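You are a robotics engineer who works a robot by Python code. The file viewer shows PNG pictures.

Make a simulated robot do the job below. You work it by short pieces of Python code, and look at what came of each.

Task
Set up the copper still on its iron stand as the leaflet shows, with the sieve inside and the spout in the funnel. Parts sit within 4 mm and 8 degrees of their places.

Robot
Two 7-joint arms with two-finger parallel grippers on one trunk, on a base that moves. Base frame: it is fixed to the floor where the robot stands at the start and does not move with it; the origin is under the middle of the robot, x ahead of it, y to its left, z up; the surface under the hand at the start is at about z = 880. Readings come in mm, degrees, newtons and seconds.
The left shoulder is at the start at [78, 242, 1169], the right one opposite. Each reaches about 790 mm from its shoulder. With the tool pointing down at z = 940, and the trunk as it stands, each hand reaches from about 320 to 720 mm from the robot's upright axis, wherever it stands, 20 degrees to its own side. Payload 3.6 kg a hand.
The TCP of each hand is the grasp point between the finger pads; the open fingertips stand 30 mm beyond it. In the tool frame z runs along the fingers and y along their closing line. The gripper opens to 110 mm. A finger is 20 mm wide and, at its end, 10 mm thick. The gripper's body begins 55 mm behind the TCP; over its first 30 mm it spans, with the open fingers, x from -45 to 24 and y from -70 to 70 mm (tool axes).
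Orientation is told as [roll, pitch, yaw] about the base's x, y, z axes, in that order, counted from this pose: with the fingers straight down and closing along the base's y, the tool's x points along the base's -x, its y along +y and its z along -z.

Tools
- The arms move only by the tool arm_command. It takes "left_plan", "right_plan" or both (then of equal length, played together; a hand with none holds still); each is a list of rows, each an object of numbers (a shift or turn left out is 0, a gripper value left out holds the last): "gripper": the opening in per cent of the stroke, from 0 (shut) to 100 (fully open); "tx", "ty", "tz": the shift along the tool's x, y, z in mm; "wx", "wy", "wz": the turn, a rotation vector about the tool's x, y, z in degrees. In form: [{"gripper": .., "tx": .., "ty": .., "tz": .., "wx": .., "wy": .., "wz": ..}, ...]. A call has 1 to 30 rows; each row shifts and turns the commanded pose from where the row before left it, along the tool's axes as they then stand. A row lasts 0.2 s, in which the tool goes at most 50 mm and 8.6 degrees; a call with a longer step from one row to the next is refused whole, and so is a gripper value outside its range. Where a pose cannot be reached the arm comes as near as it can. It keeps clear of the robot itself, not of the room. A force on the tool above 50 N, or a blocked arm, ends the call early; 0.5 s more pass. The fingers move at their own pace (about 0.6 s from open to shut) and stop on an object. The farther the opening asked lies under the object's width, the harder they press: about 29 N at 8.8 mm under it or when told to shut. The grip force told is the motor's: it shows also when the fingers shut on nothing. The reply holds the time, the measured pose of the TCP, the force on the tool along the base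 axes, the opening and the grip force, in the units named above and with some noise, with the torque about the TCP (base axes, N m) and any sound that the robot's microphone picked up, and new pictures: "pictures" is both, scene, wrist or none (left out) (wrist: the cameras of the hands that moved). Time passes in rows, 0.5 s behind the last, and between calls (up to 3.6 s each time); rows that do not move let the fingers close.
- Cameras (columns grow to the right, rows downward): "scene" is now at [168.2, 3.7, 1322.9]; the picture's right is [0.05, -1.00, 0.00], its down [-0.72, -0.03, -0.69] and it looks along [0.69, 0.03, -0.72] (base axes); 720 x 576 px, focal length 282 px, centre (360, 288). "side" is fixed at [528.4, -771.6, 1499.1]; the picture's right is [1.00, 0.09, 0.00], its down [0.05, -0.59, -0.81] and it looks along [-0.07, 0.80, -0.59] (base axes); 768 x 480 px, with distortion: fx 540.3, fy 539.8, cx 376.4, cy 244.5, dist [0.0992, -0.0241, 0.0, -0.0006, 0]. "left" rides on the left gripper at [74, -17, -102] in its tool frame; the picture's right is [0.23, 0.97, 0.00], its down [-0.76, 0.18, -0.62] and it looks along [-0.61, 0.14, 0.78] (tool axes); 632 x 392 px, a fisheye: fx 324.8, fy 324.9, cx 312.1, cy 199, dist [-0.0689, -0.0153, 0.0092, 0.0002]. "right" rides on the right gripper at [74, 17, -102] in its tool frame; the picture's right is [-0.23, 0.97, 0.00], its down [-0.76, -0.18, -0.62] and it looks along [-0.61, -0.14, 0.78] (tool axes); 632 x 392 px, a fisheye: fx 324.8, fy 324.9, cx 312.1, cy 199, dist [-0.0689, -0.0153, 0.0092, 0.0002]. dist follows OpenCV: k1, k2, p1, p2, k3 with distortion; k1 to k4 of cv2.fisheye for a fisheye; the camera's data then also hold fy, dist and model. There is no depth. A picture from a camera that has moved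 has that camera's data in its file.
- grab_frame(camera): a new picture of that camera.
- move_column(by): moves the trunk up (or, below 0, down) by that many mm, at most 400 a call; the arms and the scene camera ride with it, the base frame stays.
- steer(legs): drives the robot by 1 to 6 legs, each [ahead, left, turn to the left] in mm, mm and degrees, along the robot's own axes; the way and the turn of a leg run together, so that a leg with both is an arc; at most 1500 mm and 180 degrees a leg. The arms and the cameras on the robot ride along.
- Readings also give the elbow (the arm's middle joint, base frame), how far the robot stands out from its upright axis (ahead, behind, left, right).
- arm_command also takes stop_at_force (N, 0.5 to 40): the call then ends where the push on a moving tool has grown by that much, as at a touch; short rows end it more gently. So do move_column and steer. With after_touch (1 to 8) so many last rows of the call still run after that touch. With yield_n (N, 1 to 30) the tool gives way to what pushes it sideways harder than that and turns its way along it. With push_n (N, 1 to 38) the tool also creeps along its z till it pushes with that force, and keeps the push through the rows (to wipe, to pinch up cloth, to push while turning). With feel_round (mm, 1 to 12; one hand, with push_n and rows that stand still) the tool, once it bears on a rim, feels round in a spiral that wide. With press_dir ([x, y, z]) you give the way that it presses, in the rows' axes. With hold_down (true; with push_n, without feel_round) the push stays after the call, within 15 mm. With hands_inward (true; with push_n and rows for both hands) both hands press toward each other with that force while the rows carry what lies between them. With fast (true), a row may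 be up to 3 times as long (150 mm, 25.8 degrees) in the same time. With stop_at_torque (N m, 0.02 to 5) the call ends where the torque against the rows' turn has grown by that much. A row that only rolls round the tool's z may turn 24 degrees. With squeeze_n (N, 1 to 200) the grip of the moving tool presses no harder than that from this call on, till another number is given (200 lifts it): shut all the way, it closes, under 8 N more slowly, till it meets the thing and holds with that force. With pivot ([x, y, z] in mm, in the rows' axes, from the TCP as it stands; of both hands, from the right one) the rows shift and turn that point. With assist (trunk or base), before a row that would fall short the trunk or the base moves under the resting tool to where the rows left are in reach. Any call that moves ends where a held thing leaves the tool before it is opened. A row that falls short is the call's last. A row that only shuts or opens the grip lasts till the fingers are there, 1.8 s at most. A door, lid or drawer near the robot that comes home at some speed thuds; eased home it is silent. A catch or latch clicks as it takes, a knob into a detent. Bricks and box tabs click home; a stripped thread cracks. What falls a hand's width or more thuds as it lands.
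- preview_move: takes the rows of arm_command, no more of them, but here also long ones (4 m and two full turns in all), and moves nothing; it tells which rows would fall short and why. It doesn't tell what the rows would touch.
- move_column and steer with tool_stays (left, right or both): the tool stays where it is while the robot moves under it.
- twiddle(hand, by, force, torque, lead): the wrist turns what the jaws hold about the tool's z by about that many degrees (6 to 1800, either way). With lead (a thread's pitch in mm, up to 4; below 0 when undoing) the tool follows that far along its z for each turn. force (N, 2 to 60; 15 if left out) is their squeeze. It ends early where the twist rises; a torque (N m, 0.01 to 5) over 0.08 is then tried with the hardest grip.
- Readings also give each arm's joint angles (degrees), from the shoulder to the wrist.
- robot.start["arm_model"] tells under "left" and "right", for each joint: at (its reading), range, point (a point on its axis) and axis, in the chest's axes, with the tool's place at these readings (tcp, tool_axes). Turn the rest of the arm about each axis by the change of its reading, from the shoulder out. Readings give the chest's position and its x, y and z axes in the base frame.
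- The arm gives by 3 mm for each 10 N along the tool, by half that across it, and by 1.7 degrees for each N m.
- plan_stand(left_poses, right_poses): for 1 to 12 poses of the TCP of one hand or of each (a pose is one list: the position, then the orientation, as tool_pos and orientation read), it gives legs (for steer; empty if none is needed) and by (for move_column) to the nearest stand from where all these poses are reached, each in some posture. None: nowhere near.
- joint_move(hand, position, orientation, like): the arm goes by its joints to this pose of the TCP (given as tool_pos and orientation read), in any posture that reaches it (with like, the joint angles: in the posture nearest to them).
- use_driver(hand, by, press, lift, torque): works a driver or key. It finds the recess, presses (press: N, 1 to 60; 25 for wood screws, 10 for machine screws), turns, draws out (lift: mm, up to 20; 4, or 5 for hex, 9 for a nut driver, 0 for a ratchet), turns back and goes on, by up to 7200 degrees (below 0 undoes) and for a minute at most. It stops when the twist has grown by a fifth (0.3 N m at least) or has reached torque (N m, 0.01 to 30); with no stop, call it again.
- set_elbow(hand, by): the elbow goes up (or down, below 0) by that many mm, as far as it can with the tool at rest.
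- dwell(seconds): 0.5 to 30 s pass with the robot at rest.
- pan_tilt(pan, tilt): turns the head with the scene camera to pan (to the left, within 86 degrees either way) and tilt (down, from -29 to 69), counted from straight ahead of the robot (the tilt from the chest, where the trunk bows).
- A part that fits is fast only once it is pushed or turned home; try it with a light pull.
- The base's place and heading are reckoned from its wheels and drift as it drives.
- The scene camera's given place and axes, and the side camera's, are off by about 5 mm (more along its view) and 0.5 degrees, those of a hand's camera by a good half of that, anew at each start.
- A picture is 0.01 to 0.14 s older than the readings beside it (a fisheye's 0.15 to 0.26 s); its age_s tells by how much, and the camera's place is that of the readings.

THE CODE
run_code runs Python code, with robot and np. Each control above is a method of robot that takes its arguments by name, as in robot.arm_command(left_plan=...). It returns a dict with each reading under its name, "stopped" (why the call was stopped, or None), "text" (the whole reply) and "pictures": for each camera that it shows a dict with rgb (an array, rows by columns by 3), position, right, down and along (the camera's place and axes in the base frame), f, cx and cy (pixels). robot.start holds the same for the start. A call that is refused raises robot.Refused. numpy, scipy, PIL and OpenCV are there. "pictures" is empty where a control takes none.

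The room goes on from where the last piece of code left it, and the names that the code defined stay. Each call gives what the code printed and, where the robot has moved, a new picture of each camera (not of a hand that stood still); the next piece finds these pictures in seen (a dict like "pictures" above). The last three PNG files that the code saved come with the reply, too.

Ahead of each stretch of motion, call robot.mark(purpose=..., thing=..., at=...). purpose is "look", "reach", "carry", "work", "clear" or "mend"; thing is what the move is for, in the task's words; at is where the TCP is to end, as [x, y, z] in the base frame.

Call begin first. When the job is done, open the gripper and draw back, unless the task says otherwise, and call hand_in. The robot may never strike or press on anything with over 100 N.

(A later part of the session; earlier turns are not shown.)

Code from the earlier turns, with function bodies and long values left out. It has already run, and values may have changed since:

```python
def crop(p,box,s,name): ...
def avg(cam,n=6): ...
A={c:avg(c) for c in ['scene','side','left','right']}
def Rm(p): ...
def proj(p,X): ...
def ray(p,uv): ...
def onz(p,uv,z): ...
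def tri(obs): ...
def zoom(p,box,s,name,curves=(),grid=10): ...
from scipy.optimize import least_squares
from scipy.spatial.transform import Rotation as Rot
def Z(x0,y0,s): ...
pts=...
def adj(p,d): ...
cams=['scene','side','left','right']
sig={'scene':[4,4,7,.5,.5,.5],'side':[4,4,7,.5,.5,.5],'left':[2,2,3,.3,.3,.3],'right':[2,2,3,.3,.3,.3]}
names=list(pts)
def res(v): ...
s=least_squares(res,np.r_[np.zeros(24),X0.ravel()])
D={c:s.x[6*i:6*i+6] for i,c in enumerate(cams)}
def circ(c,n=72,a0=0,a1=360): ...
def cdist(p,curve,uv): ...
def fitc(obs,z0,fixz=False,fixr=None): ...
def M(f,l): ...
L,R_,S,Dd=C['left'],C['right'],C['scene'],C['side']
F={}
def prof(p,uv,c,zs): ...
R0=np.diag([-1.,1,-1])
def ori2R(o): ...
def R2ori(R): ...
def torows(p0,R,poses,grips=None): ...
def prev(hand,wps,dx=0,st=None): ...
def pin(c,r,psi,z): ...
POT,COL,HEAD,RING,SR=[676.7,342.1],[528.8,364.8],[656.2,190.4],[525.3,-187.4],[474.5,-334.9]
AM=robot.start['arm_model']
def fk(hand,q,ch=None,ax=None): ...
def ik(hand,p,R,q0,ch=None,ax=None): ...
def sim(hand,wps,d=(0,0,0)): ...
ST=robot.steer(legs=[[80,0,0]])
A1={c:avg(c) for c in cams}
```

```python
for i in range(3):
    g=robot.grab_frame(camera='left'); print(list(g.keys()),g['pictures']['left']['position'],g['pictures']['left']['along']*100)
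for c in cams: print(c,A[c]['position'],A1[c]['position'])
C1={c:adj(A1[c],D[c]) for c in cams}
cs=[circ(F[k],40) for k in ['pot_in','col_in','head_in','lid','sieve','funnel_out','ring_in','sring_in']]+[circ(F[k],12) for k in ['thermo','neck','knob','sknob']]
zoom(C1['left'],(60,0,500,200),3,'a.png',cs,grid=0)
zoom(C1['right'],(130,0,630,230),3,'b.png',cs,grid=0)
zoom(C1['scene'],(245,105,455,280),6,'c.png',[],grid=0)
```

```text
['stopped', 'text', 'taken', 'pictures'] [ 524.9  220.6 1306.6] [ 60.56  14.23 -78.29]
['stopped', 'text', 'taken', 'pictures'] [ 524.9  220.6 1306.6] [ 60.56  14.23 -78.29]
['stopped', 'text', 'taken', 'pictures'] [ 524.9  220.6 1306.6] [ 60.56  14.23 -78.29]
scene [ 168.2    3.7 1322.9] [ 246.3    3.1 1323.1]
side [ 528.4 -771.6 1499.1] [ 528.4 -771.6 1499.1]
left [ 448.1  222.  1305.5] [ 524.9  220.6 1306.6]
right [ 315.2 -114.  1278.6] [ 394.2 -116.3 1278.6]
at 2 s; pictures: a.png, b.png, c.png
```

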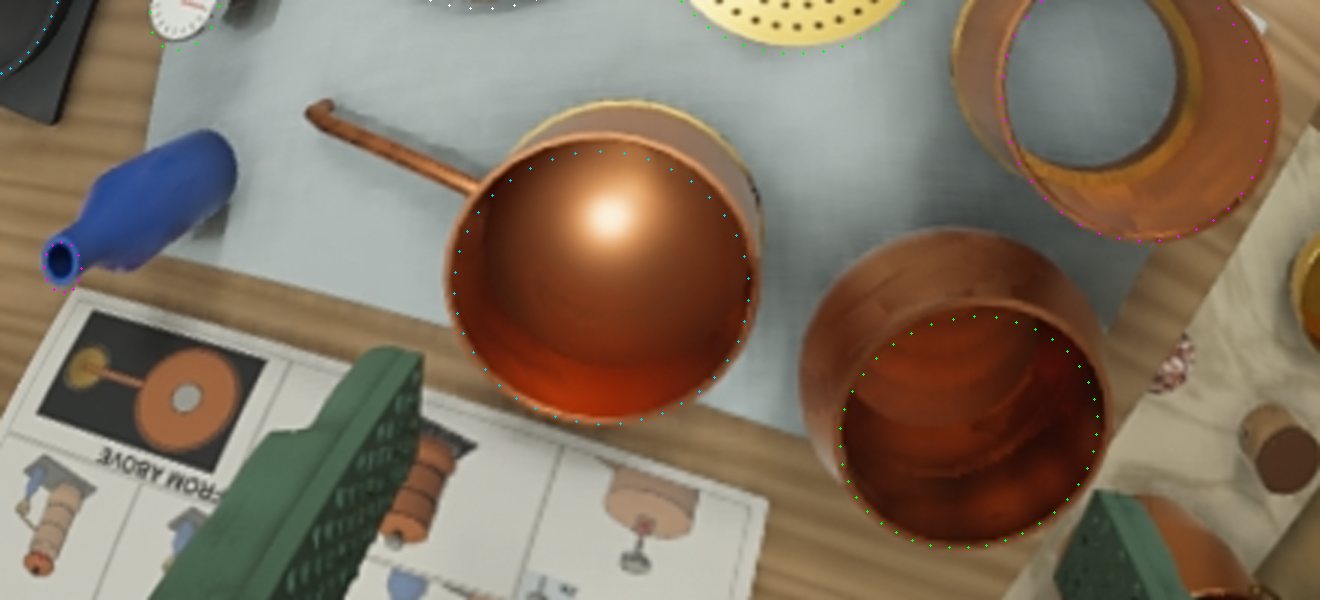

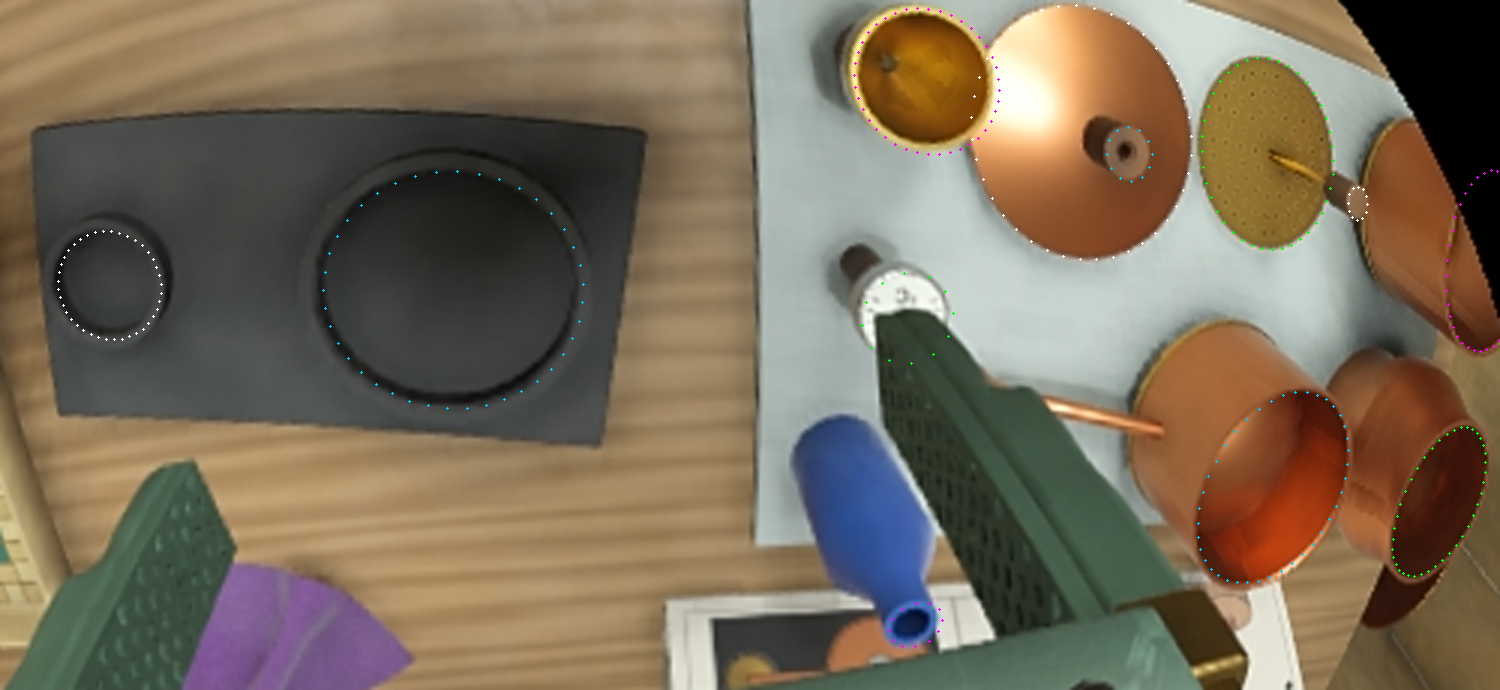

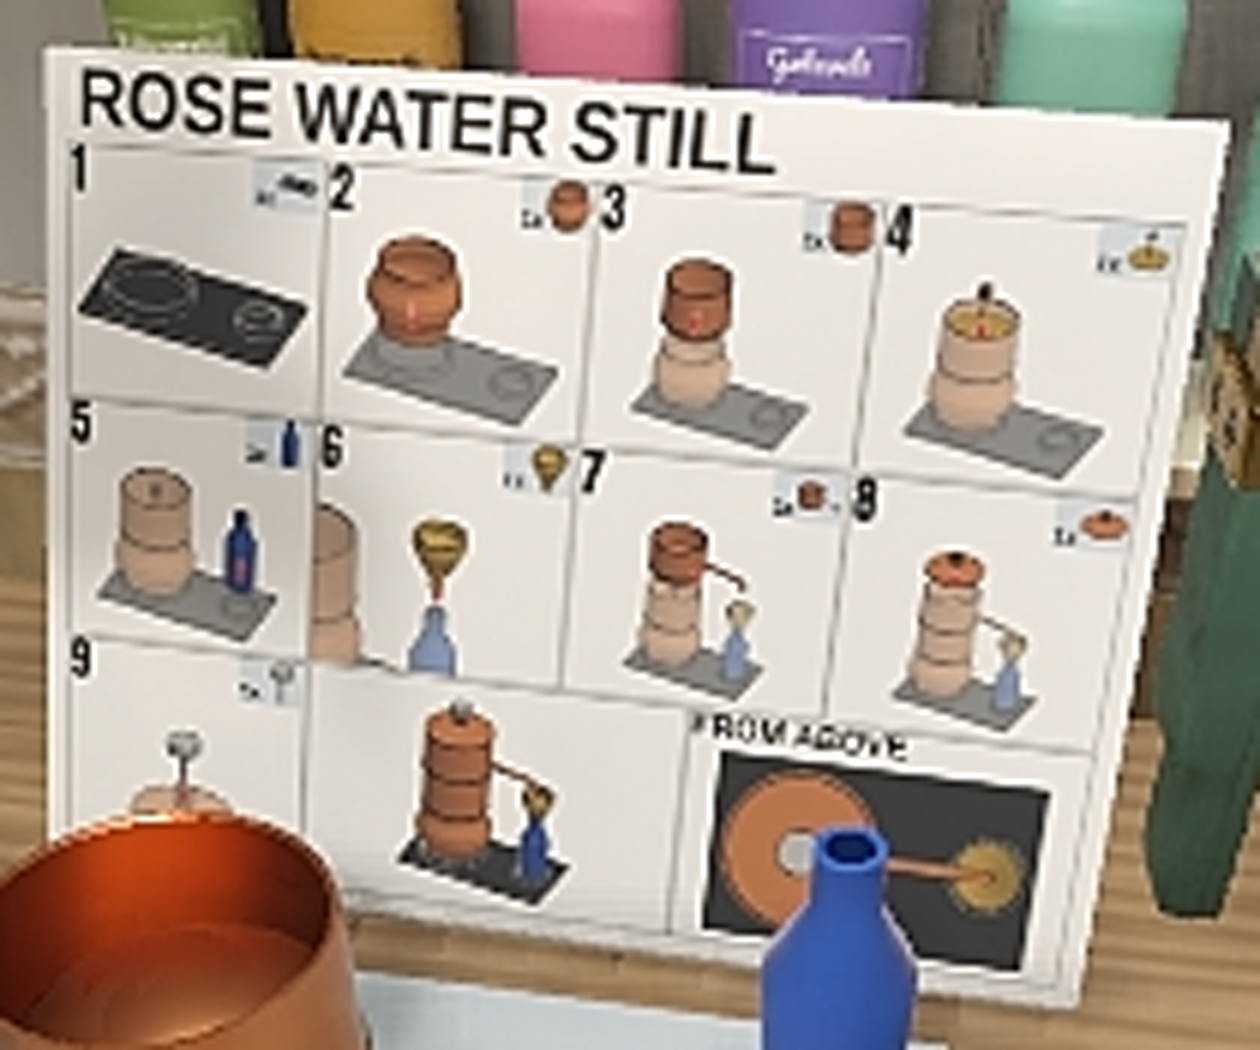

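```python
from scipy.ndimage import gaussian_filter1d
from scipy.spatial.transform import Slerp
LOG=[ST]
def chest():
    ps=np.array([l['chest position'] for l in LOG]); ax=np.array([l['chest axes'] for l in LOG])
    k=len(ps)-1
    while k>0 and np.linalg.norm(ps[k-1]-ps[k:].mean(0))<5: k-=1
    a=ax[k:].mean(0); u,s_,vt=np.linalg.svd(a)
    pp=ps[k:]
    if k==0: pp=np.vstack([pp]+[[137.1,-0.2,1171.6]]*5)
    return pp.mean(0),u@vt
def fkpose(hand,st=None):
    st=st or LOG[-1]; p,R,_=fk(hand,st[hand+'_joint angles'],*chest()); u,s_,vt=np.linalg.svd(R); return p,u@vt
CMD={h:fkpose(h) for h in ('left','right')}
def asR(o): return ori2R([0,0,o]) if np.isscalar(o) else (ori2R(o) if np.ndim(o)==1 else np.array(o))
def mkpath(hand,wps,ori=None,blend=25,vmax=42,n=None,ospan=(0,1)):
    p0,Ra=CMD[hand]; Rb_=Ra if ori is None else asR(ori)
    W=[np.array(p0,float)]+[np.array(w[:3],float) for w in wps]; pts_=[W[0]]
    for i in range(1,len(W)-1):
        a,b,c=W[i-1],W[i],W[i+1]; la,lc=np.linalg.norm(a-b),np.linalg.norm(c-b)
        bl=blend[i-1] if np.ndim(blend) else blend
        pa=b+(a-b)/la*min(bl,la*(1 if i==1 else .5)); pc=b+(c-b)/lc*min(bl,lc*(1 if i==len(W)-2 else .5))
        pts_+=[(1-t)**2*pa+2*t*(1-t)*b+t*t*pc for t in np.linspace(0,1,15)]
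    pts_=np.array(pts_+[W[-1]]); s_=np.r_[0,np.cumsum(np.linalg.norm(np.diff(pts_,axis=0),axis=1)+1e-9)]
    rv=Rot.from_matrix(Ra.T@Rb_).as_rotvec(); ang=np.degrees(np.linalg.norm(rv))
    if n is None: n=int(min(30,max(2,np.ceil(s_[-1]/vmax*1.3+1),np.ceil(ang/(ospan[1]-ospan[0])/7.5*1.35))))
    t=(np.arange(n)+.5)/n; v=np.minimum(1,np.minimum(t,1-t)/.25+.05); u=np.cumsum(v)/v.sum()
    return [(np.array([np.interp(x*s_[-1],s_,pts_[:,k]) for k in range(3)]),Ra@Rot.from_rotvec(rv*np.clip((x-ospan[0])/(ospan[1]-ospan[0]),0,1)).as_matrix()) for x in u]
def show(r,hands):
    if r['stopped']: print('STOPPED',r['stopped'])
    for h in hands:
        p,R=fkpose(h)
        print(h,'cmd',CMD[h][0],R2ori(CMD[h][1]),'| fk',p,R2ori(R),'| read',r[h+'_tool_pos'],r[h+'_orientation'])
        print('   F',r[h+'_wrist_force'],'M',r[h+'_moment'],'w',r[h+'_grip_width'],'gf',r[h+'_finger_force'],'q',r[h+'_joint angles'])
    print('   chest',r['chest position'],'t',r['time_s'],{k:v for k,v in r.items() if k not in robot.start})
def play(paths,grips={},dry=False,**kw):
    plans={}
    for h,ps in paths.items():
        g=grips.get(h); g=[g]*len(ps) if (g is None or np.isscalar(g)) else g
        plans[h+'_plan']=torows(*CMD[h],ps,g)
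    if dry: print(robot.preview_move(**plans)['text']); return
    r=robot.arm_command(**plans,**kw); LOG.append(r)
    for h,ps in paths.items(): CMD[h]=fkpose(h) if r['stopped'] else ps[-1]
    r['cmd']=dict(CMD); show({k:v for k,v in r.items() if k!='cmd'},paths); return r
print(CMD)
pl=mkpath('left',[pin(POT,54,15,1090),pin(POT,54,15,1040)],15,blend=50,n=12)
pr=mkpath('right',[[430,-410,1160]],-55,n=12)
play({'left':pl,'right':pr},{'left':36},dry=True)
```

```text
{'left': (array([ 598.49,  238.04, 1205.31]), array([[-1.,  0., -0.],
       [ 0.,  1., -0.],
       [ 0., -0., -1.]])), 'right': (array([ 467.9 , -132.09, 1176.32]), array([[-1.,  0.,  0.],
       [ 0.,  1.,  0.],
       [-0.,  0., -1.]]))}
every row is in reach
at 2 s; pictures: scene, side
```

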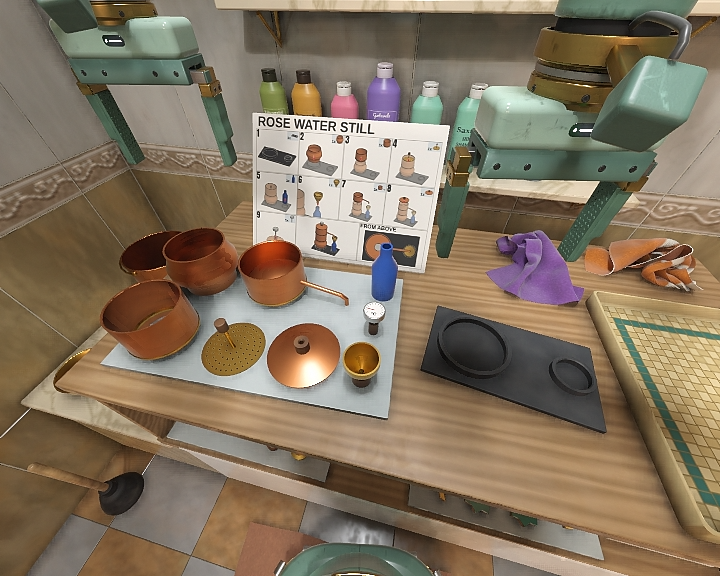

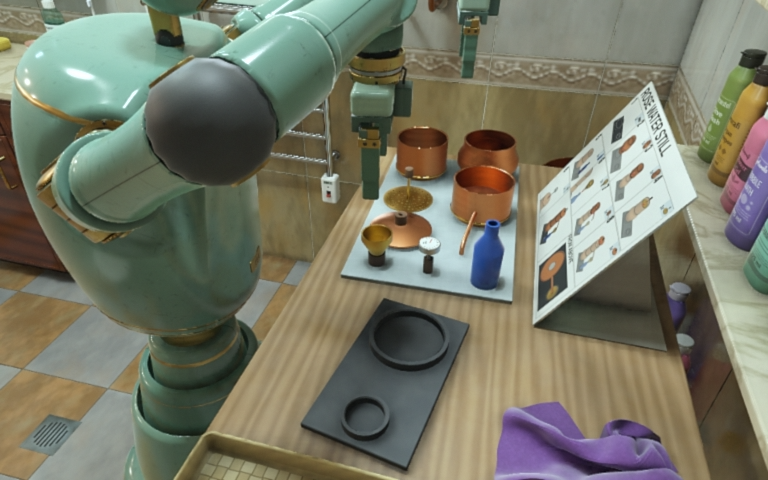

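```python
pr=mkpath('right',[[415,-410,1140]],-55,n=12)
play({'left':pl,'right':pr},{'left':36},dry=True)
robot.mark(purpose='reach',thing='copper pot of the still',at=pin(POT,54,15,1040)[:3])
r=play({'left':pl,'right':pr},{'left':36})
A2={c:avg(c,3) for c in cams}
```

```text
every row is in reach
left cmd [ 662.72  394.26 1040.  ] [ 0.  0. 15.] | fk [ 662.69  394.79 1040.97] [-0.15  0.03 15.  ] | read [663.8, 394.9, 1039.9] [-0.1, 0.1, 15.1]
   F [-0.2, 0.2, 0.1] M [0.04, -0.01, -0.01] w 39.7 gf 0.0 q [109.7, 48.8, -96.2, 67.0, 134.2, -115.5, 71.5]
right cmd [ 415. -410. 1140.] [  0.   0. -55.] | fk [ 412.92 -410.72 1140.21] [  0.1    0.2  -54.98] | read [414.1, -412.4, 1139.0] [0.1, 0.2, -55.2]
   F [0.5, -0.3, -0.6] M [-0.01, -0.01, -0.02] w 109.9 gf 0.1 q [155.3, 85.7, -115.0, 120.8, -132.4, 151.3, -149.3]
   chest [137.5, -1.3, 1171.1] t 4.7 {"left joints allow a turn about the tool's z of": [270.0, -110.0], "right joints allow a turn about the tool's z of": [320.0, -20.0]}
at 5 s; pictures: scene, right, left, side
```

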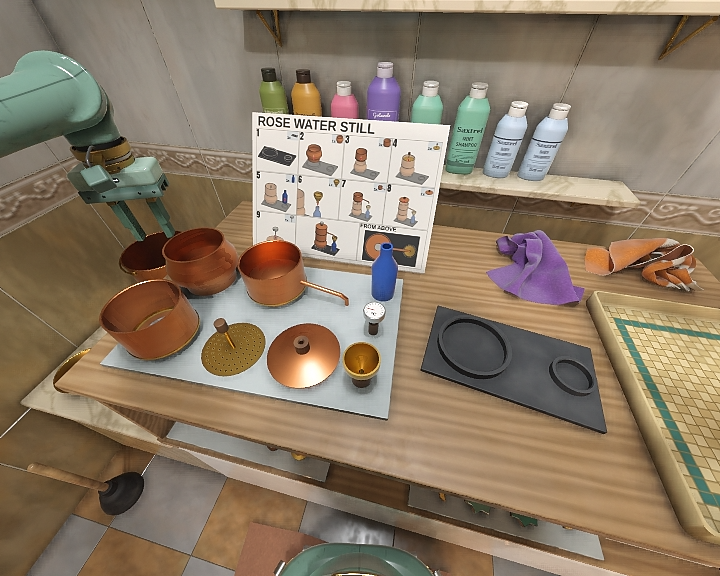

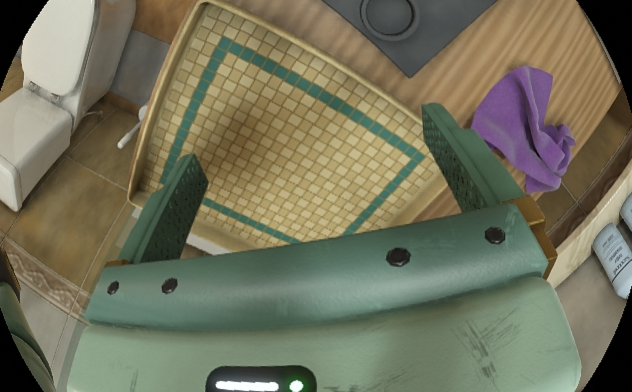

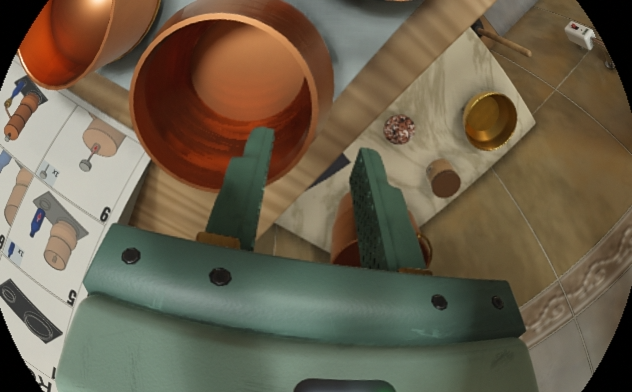

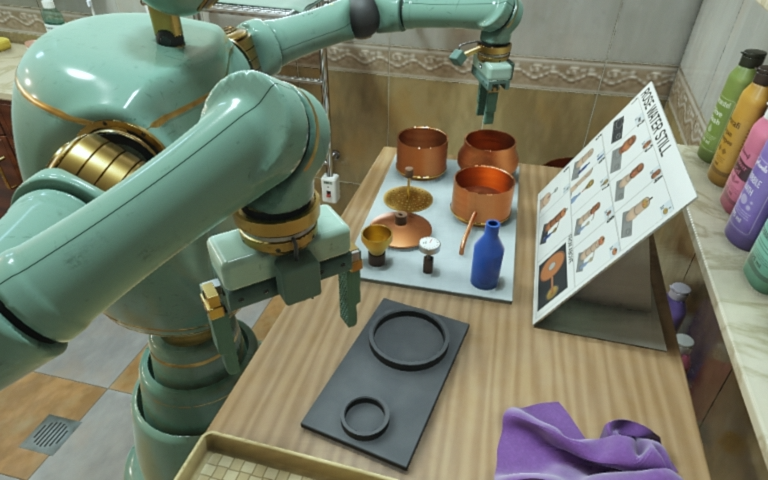

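```python
MOUNT={}
for h,sg in (('left',-1),('right',1)):
    Rs=[];ps=[]
    for a,st in ((A1,LOG[0]),(A2,LOG[1])):
        p,R=fkpose(h,st); Rs.append(Rm(a[h])@R); ps.append(R.T@(a[h]['position']-p))
    print(h,ps,np.round(np.array(Rs)*1000).tolist())
    MOUNT[h]=(np.array([74,17*sg,-102.]),Rot.from_matrix(Rs).mean().as_matrix())
def hcam(pic,h,pose=None,d=None):
    p,R=pose or fkpose(h); q=dict(pic); q['position']=p+R@MOUNT[h][0]; q['right'],q['down'],q['along']=MOUNT[h][1]@R.T
    return adj(q,D[h] if d is None else d)
TOOL=(np.zeros(3),np.eye(3))
def tips(w,pose=TOOL):
    X=np.array([[x,s*w/2,30] for s in(-1,1) for x in np.linspace(-10,10,11)]+[[x,s*w/2,z] for s in(-1,1) for x in(-10,10) for z in range(-30,30,3)]+[[10,s*(w/2+y),30] for s in(-1,1) for y in range(0,11,2)])
    return X@pose[1].T+pose[0]
c2=hcam(A2['left'],'left')
zoom(c2,(115,0,435,260),4,'a.png',[circ(F['pot_in']),circ(F['pot_out']),tips(39.7,fkpose('left'))],grid=20)
zoom(hcam(A1['left'],'left',TOOL),(130,100,480,280),4,'b.png',[tips(110)],grid=20)
zoom(hcam(A2['right'],'right',TOOL),(140,90,490,270),4,'c.png',[tips(110)],grid=20)
```

```text
left [array([  73.72,  -17.48, -101.52]), array([  73.15,  -17.73, -101.75])] [[[229.0, 973.0, -2.0], [-762.0, 178.0, -623.0], [-606.0, 144.0, 782.0]], [[229.0, 973.0, -2.0], [-762.0, 178.0, -622.0], [-605.0, 144.0, 783.0]]]
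right [array([  73.8 ,   15.92, -102.52]), array([  73.15,   17.1 , -102.4 ])] [[[-229.0, 973.0, 1.0], [-763.0, -179.0, -621.0], [-605.0, -143.0, 783.0]], [[-230.0, 973.0, -0.0], [-761.0, -180.0, -623.0], [-606.0, -143.0, 782.0]]]
at 5 s; pictures: a.png, b.png, c.png
```

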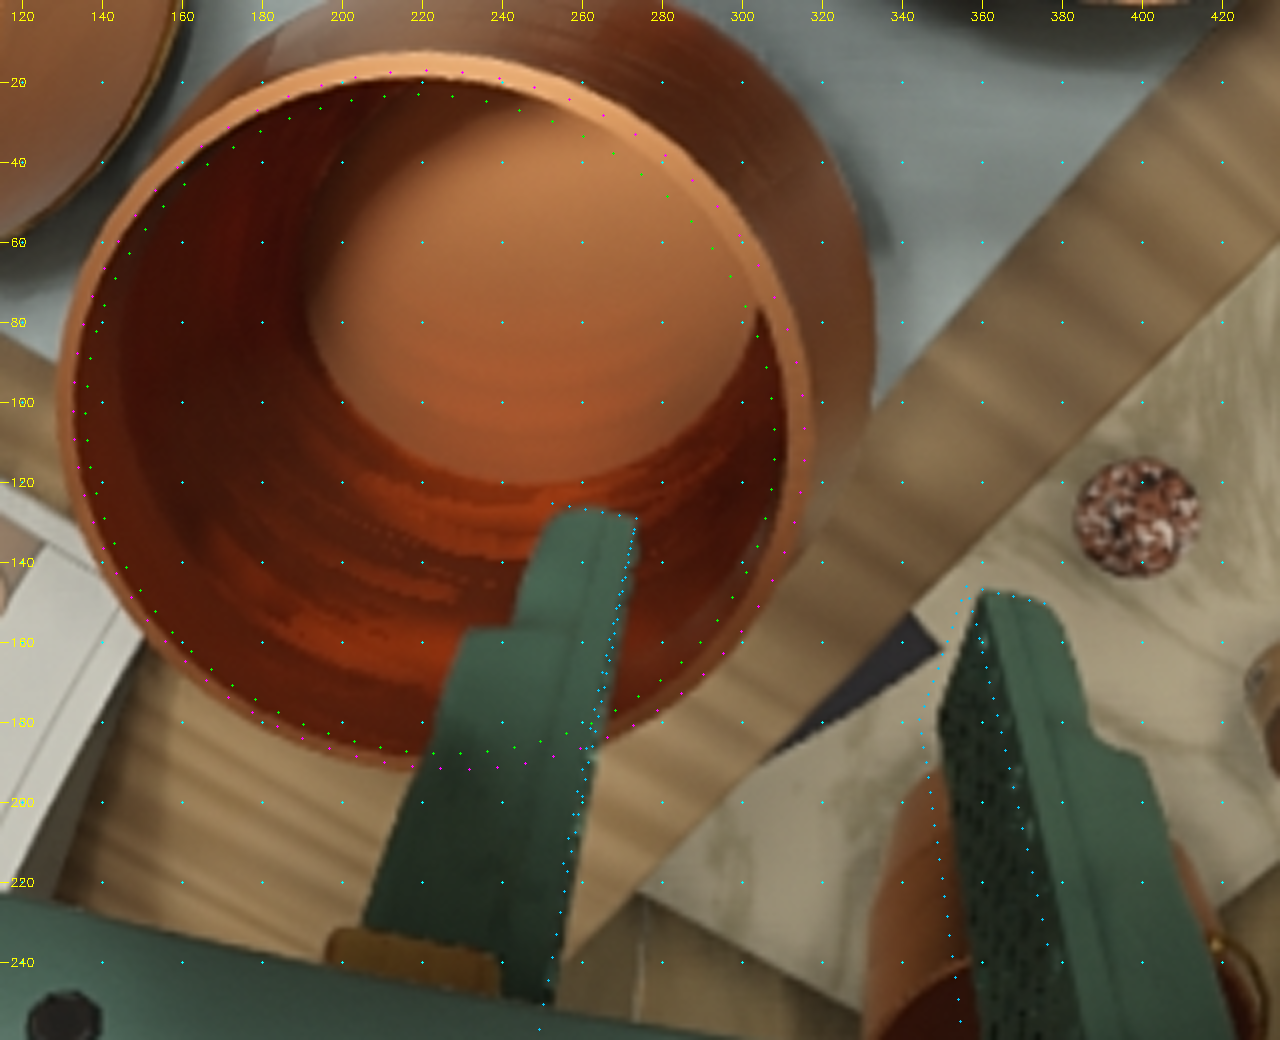

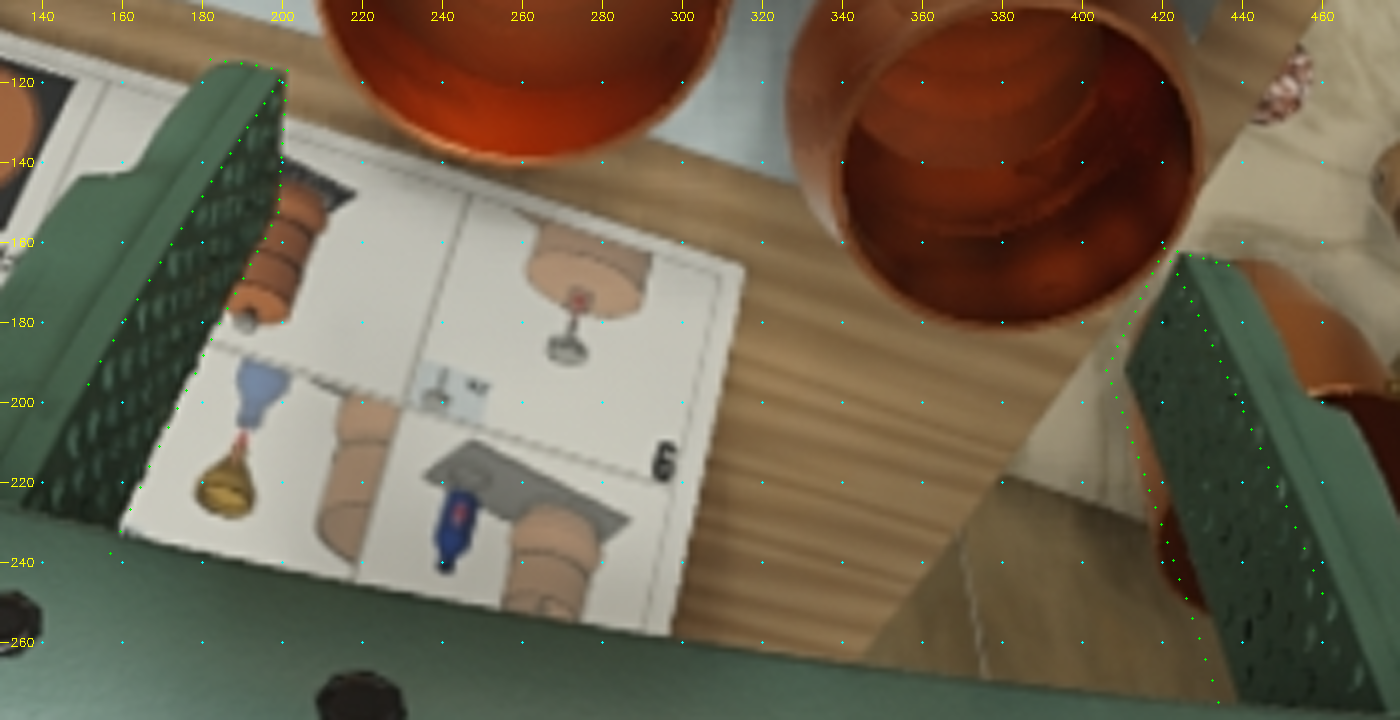

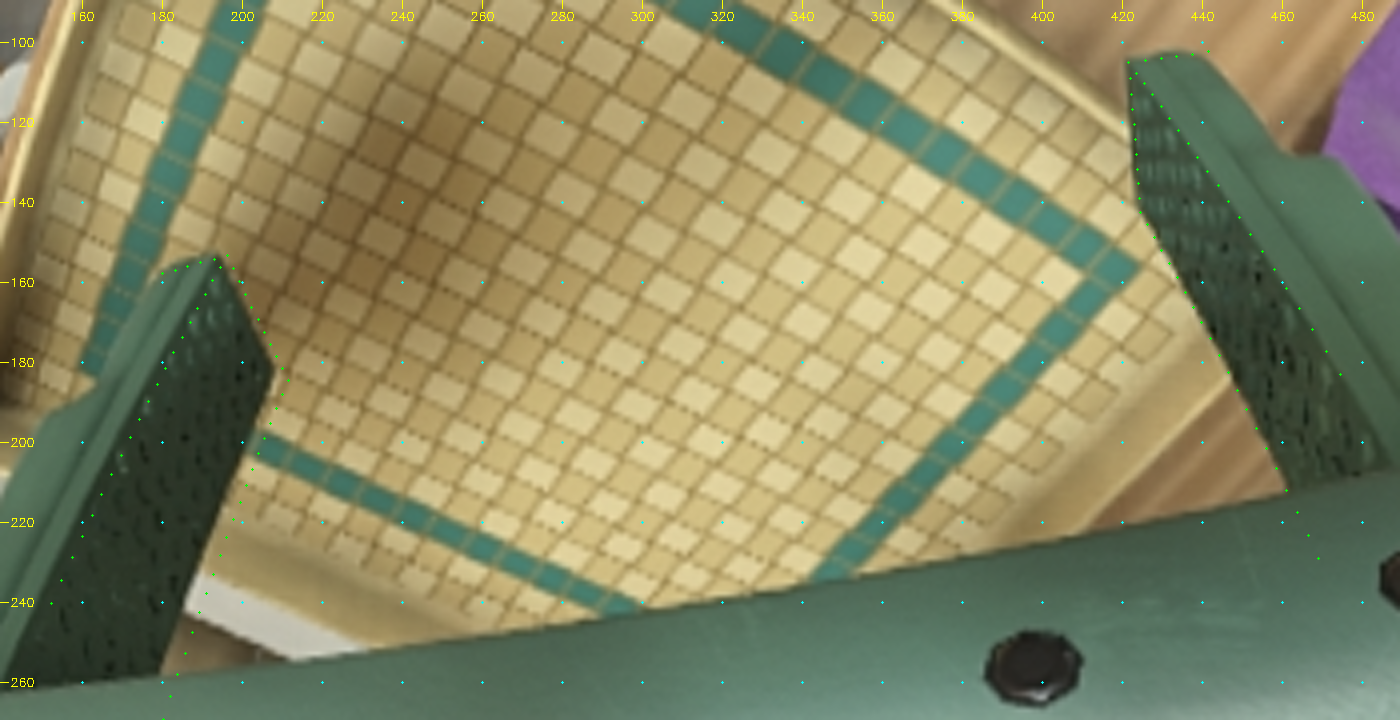

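```python
from scipy.ndimage import map_coordinates
def chan(rgb,k):
    a=rgb.astype(float)
    return {'lum':a@[.4,.45,.15],'-lum':-a@[.4,.45,.15],'b':a[...,2],'-b':-a[...,2],'br':a[...,2]-.6*a[...,0],'rb':a[...,0]-a[...,2]}[k]
def edges(p,curve,k='lum',w=3,thr=5,mask=None):
    im=chan(p['rgb'],k); q=proj(p,curve); t=np.gradient(q,axis=0); t/=np.linalg.norm(t,axis=1)[:,None]; n=np.c_[t[:,1],-t[:,0]]
    if ((q-q.mean(0))*n).sum()<0: n=-n
    o=np.arange(-w-1,w+1.01,.1); out=[]
    H,W=im.shape
    for a,b,tt in zip(q,n,t):
        if not(3<a[0]<W-4 and 3<a[1]<H-4): continue
        if p.get('model')=='fisheye' and np.hypot(a[0]-312,a[1]-199)>322: continue
        px=p['rgb'][int(a[1])-3:int(a[1])+4,int(a[0])-3:int(a[0])+4].reshape(-1,3).astype(float)
        if (((px[:,1]>px[:,0]*1.17)&(px[:,1]>px[:,2]*1.05))).sum()>2: continue
        pr=np.mean([map_coordinates(im,[a[1]+o*b[1]+s*tt[1],a[0]+o*b[0]+s*tt[0]],order=1) for s in(-.7,0,.7)],0)
        g=gaussian_filter1d(pr,6,order=1)*10; i=10+np.argmax(g[10:-10])
        if g[i]>thr and 10<i<len(o)-11: out.append(a+o[i]*b)
    return np.array(out).reshape(-1,2)
def snap(p,c,k='lum',w=4,thr=5,n=90):
    cur=circ(c,n); dense=circ(c,720); e=edges(p,cur,k,w,thr)
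    if len(e)<n*.2: return None
    for ww in (2,1.3):
        s=least_squares(lambda v:np.r_[cdist(p,dense+v,e),v*.1],np.zeros(3)+.01,loss='cauchy',f_scale=.4,diff_step=None)
        e=edges(p,cur+s.x,k,ww,thr)
        if len(e)<n*.2: return None
    d=cdist(p,dense+s.x,e); return e[abs(d)<.7]
ch0=(np.array([58.2,-0.1,1171.6]),robot.start['chest axes'])
def pose0(h):
    p,R,_=fk(h,robot.start[h+'_joint angles'],*ch0); u,s_,vt=np.linalg.svd(R); return p,u@vt
z6=np.zeros(6)
SC=dict(A2['scene']); 
for k in ['position','right','down','along']: SC[k]=(A1['scene'][k]+A2['scene'][k])/2
V={'scene0':('scene',A['scene'],0),'side':('side',A['side'],1),'scene1':('scene',SC,1)}
for h in('left','right'):
    V[h+'0']=(h,hcam(A[h],h,pose0(h),z6),0); V[h+'1']=(h,hcam(A1[h],h,fkpose(h,LOG[0]),z6),1); V[h+'2']=(h,hcam(A2[h],h,fkpose(h,LOG[1]),z6),1)
G={k:F[k].copy() for k in ['pot_in','col_in','head_in','lid','sieve','ring_in','sring_in','neck_in']}
G['funnel_in']=np.array([458,5.6,952.5,25.])
KK={'lid':'b','sieve':'b'}
EO=[]
for vn,(c,p,ep) in V.items():
    pp=adj(p,D[c])
    for k in G:
        e=snap(pp,G[k],KK.get(k,'lum'),5 if vn[-1]=='2' else 2.5,n=30 if k=='neck_in' else 72)
        if e is not None and len(e)>(15 if k=='neck_in' else 24): EO.append((vn,k,e))
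print([(a,b,len(c)) for a,b,c in EO])
PO=[((c if c=='side' else c+'0'),k,uv) for k,o in pts.items() for c,uv in o.items()]
PX={n:x for n,x in zip(names,s.x[24:].reshape(-1,3))}
f1,f2,f3=Z(115,0,4),Z(130,100,4),Z(140,90,4)
FT={'left':[([10,-19.85,30],f1(638,516)),([10,19.85,30],f1(982,590)),([-10,19.85,30],f1(937,716)),([10,-55,30],f2(286,69)),([10,55,30],f2(1181,252)),([-10,55,30],f2(1125,370))],
'right':[([10,-55,30],f3(216,252)),([-10,-55,30],f3(275,373)),([10,55,30],f3(1125,60)),([-10,55,30],f3(1139,207))]}
def BA():
    global D,G,PX,CV,VD,E0
    vs=list(V); gs=list(G); ps=list(PX)
    def unpack(v):
        d={c:v[6*i:6*i+6] for i,c in enumerate(cams)}; e0=v[24:27]; o=27
        vd=v[o:o+6*len(vs)].reshape(-1,6); o+=6*len(vs)
        g=dict(zip(gs,v[o:o+4*len(gs)].reshape(-1,4))); o+=4*len(gs)
        px=dict(zip(ps,v[o:].reshape(-1,3))); cv={}
        for n,dd in zip(vs,vd):
            c,p,ep=V[n]; q=adj(p,d[c]+dd)
            if ep==0:
                Rz=Rot.from_euler('z',e0[2],degrees=True).as_matrix(); q['position']=Rz@q['position']+[e0[0],e0[1],0]
                for k in('right','down','along'): q[k]=Rz@q[k]
            cv[n]=q
        return d,e0,vd,g,px,cv
    def ed(p,c,e,dr):
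        t=(c[2]-p['position'][2])/dr[:,2]; Q=p['position']+dr*t[:,None]; a=np.arctan2(Q[:,1]-c[1],Q[:,0]-c[0])
        f=lambda a:proj(p,np.c_[c[0]+c[3]*np.cos(a),c[1]+c[3]*np.sin(a),np.full(len(a),c[2])])
        q=f(a); t=f(a+1e-3)-q; t/=np.linalg.norm(t,axis=1)[:,None]; d=e-q; return d[:,0]*t[:,1]-d[:,1]*t[:,0]
    loc=[ray(V[n][1],e)@Rm(V[n][1]).T for n,k,e in EO]
    def res(v,rep=False):
        d,e0,vd,g,px,cv=unpack(v); r=[]
        for (n,k,e),l in zip(EO,loc):
            x=ed(cv[n],g[k],e,l@Rm(cv[n])); r.append((x-.6*x.mean())/.25*np.sqrt(6/len(x)))
            if rep and np.sqrt((x**2).mean())>.42: print(n,k,round(x.mean(),2),round(x.std(),2))
        for n,k,uv in PO: r.append((proj(cv[n],px[k])[0]-uv)/.4)
        for h in FT:
            q=hcam(A[h],h,TOOL,d[h]); x=(proj(q,[a for a,b in FT[h]])-[b for a,b in FT[h]]).ravel(); r.append(x/.6)
            if rep: print(h,x)
        for c in cams: r.append(d[c]/sig[c])
        r+=[e0/[2,2,.2],(vd/[.5,.5,.5,.06,.06,.06]).ravel()]
        for gg in (['matNL','matNR','matFR'],['stNL','stFL','stNR','stFR']):
            z=np.array([px[n][2] for n in gg]); r.append((z-z.mean())/.2)
        return np.concatenate(r)
    v0=np.r_[np.concatenate([D[c] for c in cams]),np.zeros(3+6*len(vs)),np.concatenate([G[k] for k in gs]),np.concatenate([PX[k] for k in ps])]
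    s_=least_squares(res,v0,loss='soft_l1',f_scale=1.5,max_nfev=12); res(s_.x,True)
    D,E0,VD,G,PX,CV=unpack(s_.x); print(D,E0); print(dict(zip(vs,np.round(VD,1).tolist())))
    for k in G: print(k,G[k])
    for k in PX: print(k,PX[k])
BA()
```

```text
[('scene0', 'pot_in', 72), ('scene0', 'col_in', 71), ('scene0', 'head_in', 63), ('scene0', 'lid', 58), ('scene0', 'sieve', 71), ('scene0', 'ring_in', 69), ('scene0', 'sring_in', 70), ('scene0', 'neck_in', 30), ('scene0', 'funnel_in', 69), ('side', 'pot_in', 72), ('side', 'col_in', 71), ('side', 'head_in', 67), ('side', 'lid', 27), ('side', 'sieve', 71), ('side', 'ring_in', 59), ('side', 'sring_in', 51), ('side', 'neck_in', 30), ('side', 'funnel_in', 59), ('scene1', 'pot_in', 68), ('scene1', 'col_in', 56), ('scene1', 'head_in', 52), ('scene1', 'lid', 68), ('scene1', 'sieve', 68), ('scene1', 'ring_in', 69), ('scene1', 'sring_in', 68), ('scene1', 'neck_in', 29), ('scene1', 'funnel_in', 67), ('left0', 'pot_in', 57), ('left0', 'col_in', 38), ('left0', 'head_in', 46), ('left0', 'lid', 42), ('left0', 'sieve', 45), ('left0', 'ring_in', 50), ('left0', 'neck_in', 24), ('left1', 'pot_in', 58), ('left1', 'col_in', 39), ('left1', 'head_in', 63), ('left1', 'neck_in', 30), ('left2', 'pot_in', 65), ('left2', 'head_in', 29), ('right0', 'pot_in', 72), ('right0', 'col_in', 44), ('right0', 'head_in', 39), ('right0', 'lid', 46), ('right0', 'sieve', 71), ('right0', 'ring_in', 67), ('right0', 'sring_in', 47), ('right0', 'funnel_in', 46), ('right1', 'pot_in', 72), ('right1', 'head_in', 56), ('right1', 'lid', 48), ('right1', 'sieve', 71), ('right1', 'ring_in', 65), ('right1', 'sring_in', 59), ('right1', 'neck_in', 30), ('right1', 'funnel_in', 72), ('right2', 'sring_in', 45)]
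side col_in 0.38 0.27
side head_in 0.36 0.28
scene1 lid -0.24 0.46
left0 col_in 0.36 0.35
left1 col_in -1.13 0.46
left [ 1.12  0.1  -0.27 -1.16 -1.08  1.41 -0.14 -0.26  0.58 -0.75 -0.3   0.68]
right [ 0.08 -0.15  0.66  1.26 -0.07 -0.67 -0.67  0.33]
{'scene': array([4.25, 4.29, 0.7 , 0.43, 0.18, 0.1 ]), 'side': array([-2.6 ,  5.46, -4.46,  0.15,  0.  , -0.39]), 'left': array([-0.5 , -2.94, -0.61, -0.24, -0.31,  0.18]), 'right': array([ 3.75,  1.6 ,  2.73, -0.34, -0.3 , -0.02])} [-1.31 -0.09  0.01]
{'scene0': [0.3, -0.0, 0.0, 0.0, -0.0, -0.0], 'side': [-0.0, 0.1, -0.0, 0.0, 0.0, -0.0], 'scene1': [-0.2, 0.1, -0.0, -0.0, 0.0, 0.0], 'left0': [0.2, 0.9, -0.2, 0.0, -0.0, 0.0], 'left1': [-0.0, -0.0, 1.0, -0.1, 0.0, -0.1], 'left2': [0.1, -0.5, -0.3, 0.0, -0.0, 0.1], 'right0': [-0.1, -0.2, -0.4, -0.0, 0.0, -0.0], 'right1': [-0.1, -0.2, 0.1, 0.0, -0.0, 0.0], 'right2': [0.5, 0.1, -0.0, -0.0, 0.0, 0.0]}
pot_in [676.09 341.06 983.85  52.74]
col_in [528.84 364.83 971.91  55.55]
head_in [655.6  189.41 966.95  57.2 ]
lid [495.45 105.21 895.93  62.34]
sieve [505.5  232.07 888.99  53.83]
ring_in [ 524.37 -188.18  899.83   54.19]
sring_in [ 473.28 -335.22  898.47   26.7 ]
neck_in [ 649.67  -32.06 1009.85    7.56]
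funnel_in [457.67   5.66 951.33  25.43]
lid [494.97 105.38 928.74]
sieve [504.73 231.96 962.53]
sievebase [505.81 232.53 889.91]
matNL [465.76 449.57 885.72]
matNR [396.85 -35.85 885.69]
matFR [693.53 -77.98 885.74]
thermo [551.29 -13.27 947.81]
bottle [ 649.46  -31.93 1009.46]
spout [612.46  40.81 890.03]
stNL [479.12 -92.94 887.86]
stFL [ 619.56 -142.52  887.96]
stNR [ 390.37 -347.85  887.96]
stFR [ 530.82 -397.48  887.94]
at 5 s; pictures: none, as the robot has not moved
```

```python
POT,COL,HEAD,RING,SR=[676.1,341.1],[528.8,364.8],[655.6,189.4],[524.4,-188.2],[473.3,-335.2]
def off(h): return fkpose(h)[0]-CMD[h][0]
g=np.array(pin(POT,54.1,15,999.5)[:3])
robot.mark(purpose='reach',thing='copper pot of the still',at=g.tolist())
pl=mkpath('left',[g-off('left')*.7],n=5)
r=play({'left':pl+[pl[-1]]*4},{'left':[30,25,20,20,20,20,0,0,0]})
A3=avg('left',3)
```

```text
left cmd [662.12 392.98 998.82] [ 0.  0. 15.] | fk [663.26 392.54 999.36] [ 0.28  0.14 14.89] | read [663.7, 392.3, 998.2] [0.3, 0.2, 15.0]
   F [-0.8, -0.1, -0.1] M [0.15, -0.06, -0.07] w 4.1 gf 28.5 q [104.8, 49.1, -95.7, 68.2, 129.2, -109.8, 69.3]
   chest [137.3, -1.3, 1171.1] t 7.1 {'left_mean force': [-0.55, 0.35, 0.43], 'right_mean force': [-0.07, -0.02, -0.01], "left joints allow a turn about the tool's z of": [270.0, -110.0]}
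at 7 s; pictures: scene, left, side
```

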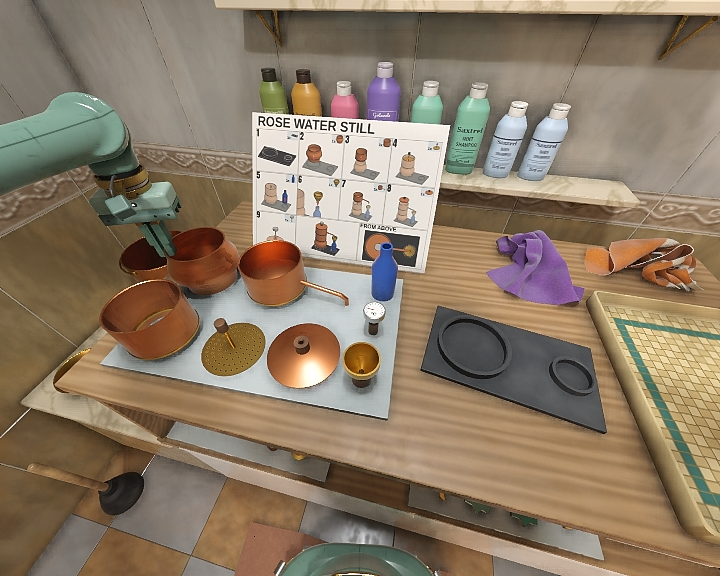

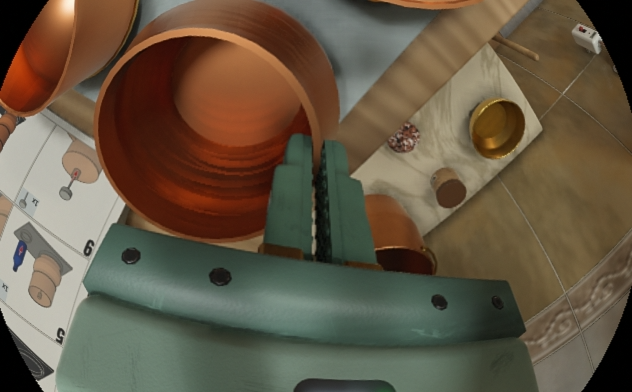

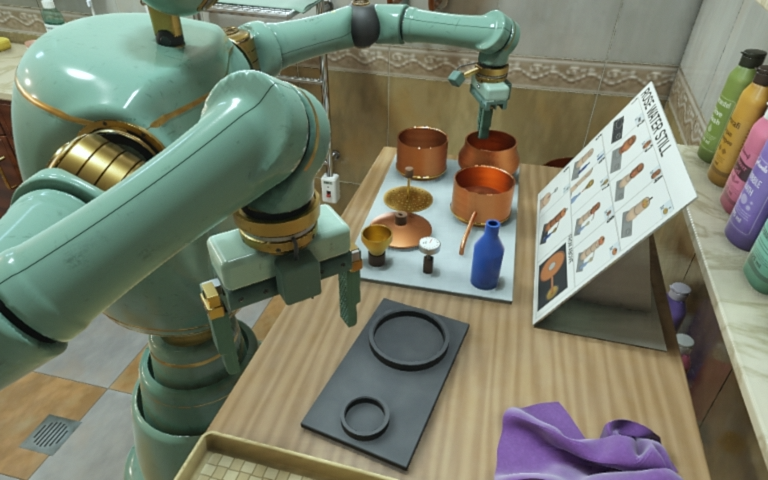

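```python
def tcirc(v,r,dz=0,n=90):
    Rt=Rot.from_rotvec(np.radians([v[3],v[4],0])).as_matrix()
    return circ([0,0,dz,r],n)@Rt.T+np.array(v[:3])
def fit5(items,v0,ws=(5,3,1.5),tilt_sig=3,pos_sig=(10,10,10),thr=4):
    v0=np.array(v0,float); v=v0.copy()
    for w in ws:
        es=[edges(p,tcirc(v,r,dz),k,w if p.get('model')=='fisheye' else min(w,2.5),thr) for p,r,dz,k in items]
        def f(x): return np.concatenate([cdist(p,tcirc(v0+x,r,dz,720),e) for (p,r,dz,k),e in zip(items,es) if len(e)]+[x[:3]/pos_sig,x[3:]/tilt_sig])
        ne=sum(len(e) for e in es)
        def g(x):
            y=f(x); y[:ne]=np.sign(y[:ne])*.4*np.sqrt(np.log1p((y[:ne]/.4)**2)); return y
        s_=least_squares(g,v-v0+1e-3); v=v0+s_.x
    print('fit',v,[(len(e),round(float(np.median(abs(cdist(p,tcirc(v,r,dz,720),e)))),2)) for (p,r,dz,k),e in zip(items,es) if len(e)])
    return v
def look(h,n=3):
    w=hcam(avg(h,n),h); sc=dict(CV['scene1']); sc['rgb']=avg('scene',n)['rgb']; sd=dict(CV['side']); sd['rgb']=avg('side',n)['rgb']; return w,sc,sd
w,sc,sd=look('left')
v=fit5([(w,52.7,0,'lum'),(sc,52.7,0,'lum'),(sd,52.7,0,'lum')],[*POT,983.5,0,0])
v=fit5([(w,52.7,0,'lum')],v)
robot.mark(purpose='carry',thing='copper pot of the still',at=pin(RING,54,15,1001)[:3])
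pl=mkpath('left',[CMD['left'][0]+[0,0,35]],n=4)
r=play({'left':pl})
w,sc,sd=look('left')
v=fit5([(w,52.7,0,'lum'),(sc,52.7,0,'lum'),(sd,52.7,0,'lum')],v+[0,0,35,0,0])
v1=fit5([(w,52.7,0,'lum')],v)
zoom(w,(80,0,400,260),4,'a.png',[tcirc(v,52.7)],grid=0)
```

```text
fit [678.21 340.52 983.28  -0.01  -0.24] [(73, 0.11), (70, 0.19), (80, 0.1)]
fit [678.18 340.56 983.35  -0.02  -0.16] [(73, 0.09)]
left cmd [ 662.12  392.98 1033.82] [ 0.  0. 15.] | fk [ 662.32  391.82 1035.58] [ 0.25 -0.16 15.07] | read [664.1, 391.8, 1034.2] [0.3, 0.0, 15.1]
   F [0.2, 0.2, -4.2] M [0.26, 0.05, 0.01] w 4.1 gf 28.6 q [108.9, 48.9, -95.7, 68.0, 133.1, -115.0, 72.2]
   chest [137.9, -1.2, 1171.1] t 9.1 {"left joints allow a turn about the tool's z of": [270.0, -110.0]}
fit [ 677.72  339.91 1019.27    0.31   -0.46] [(74, 0.09), (70, 0.1), (80, 0.2)]
fit [ 677.73  339.9  1019.29    0.3    -0.53] [(74, 0.1)]
at 9 s; pictures: scene, left, side, a.png
```

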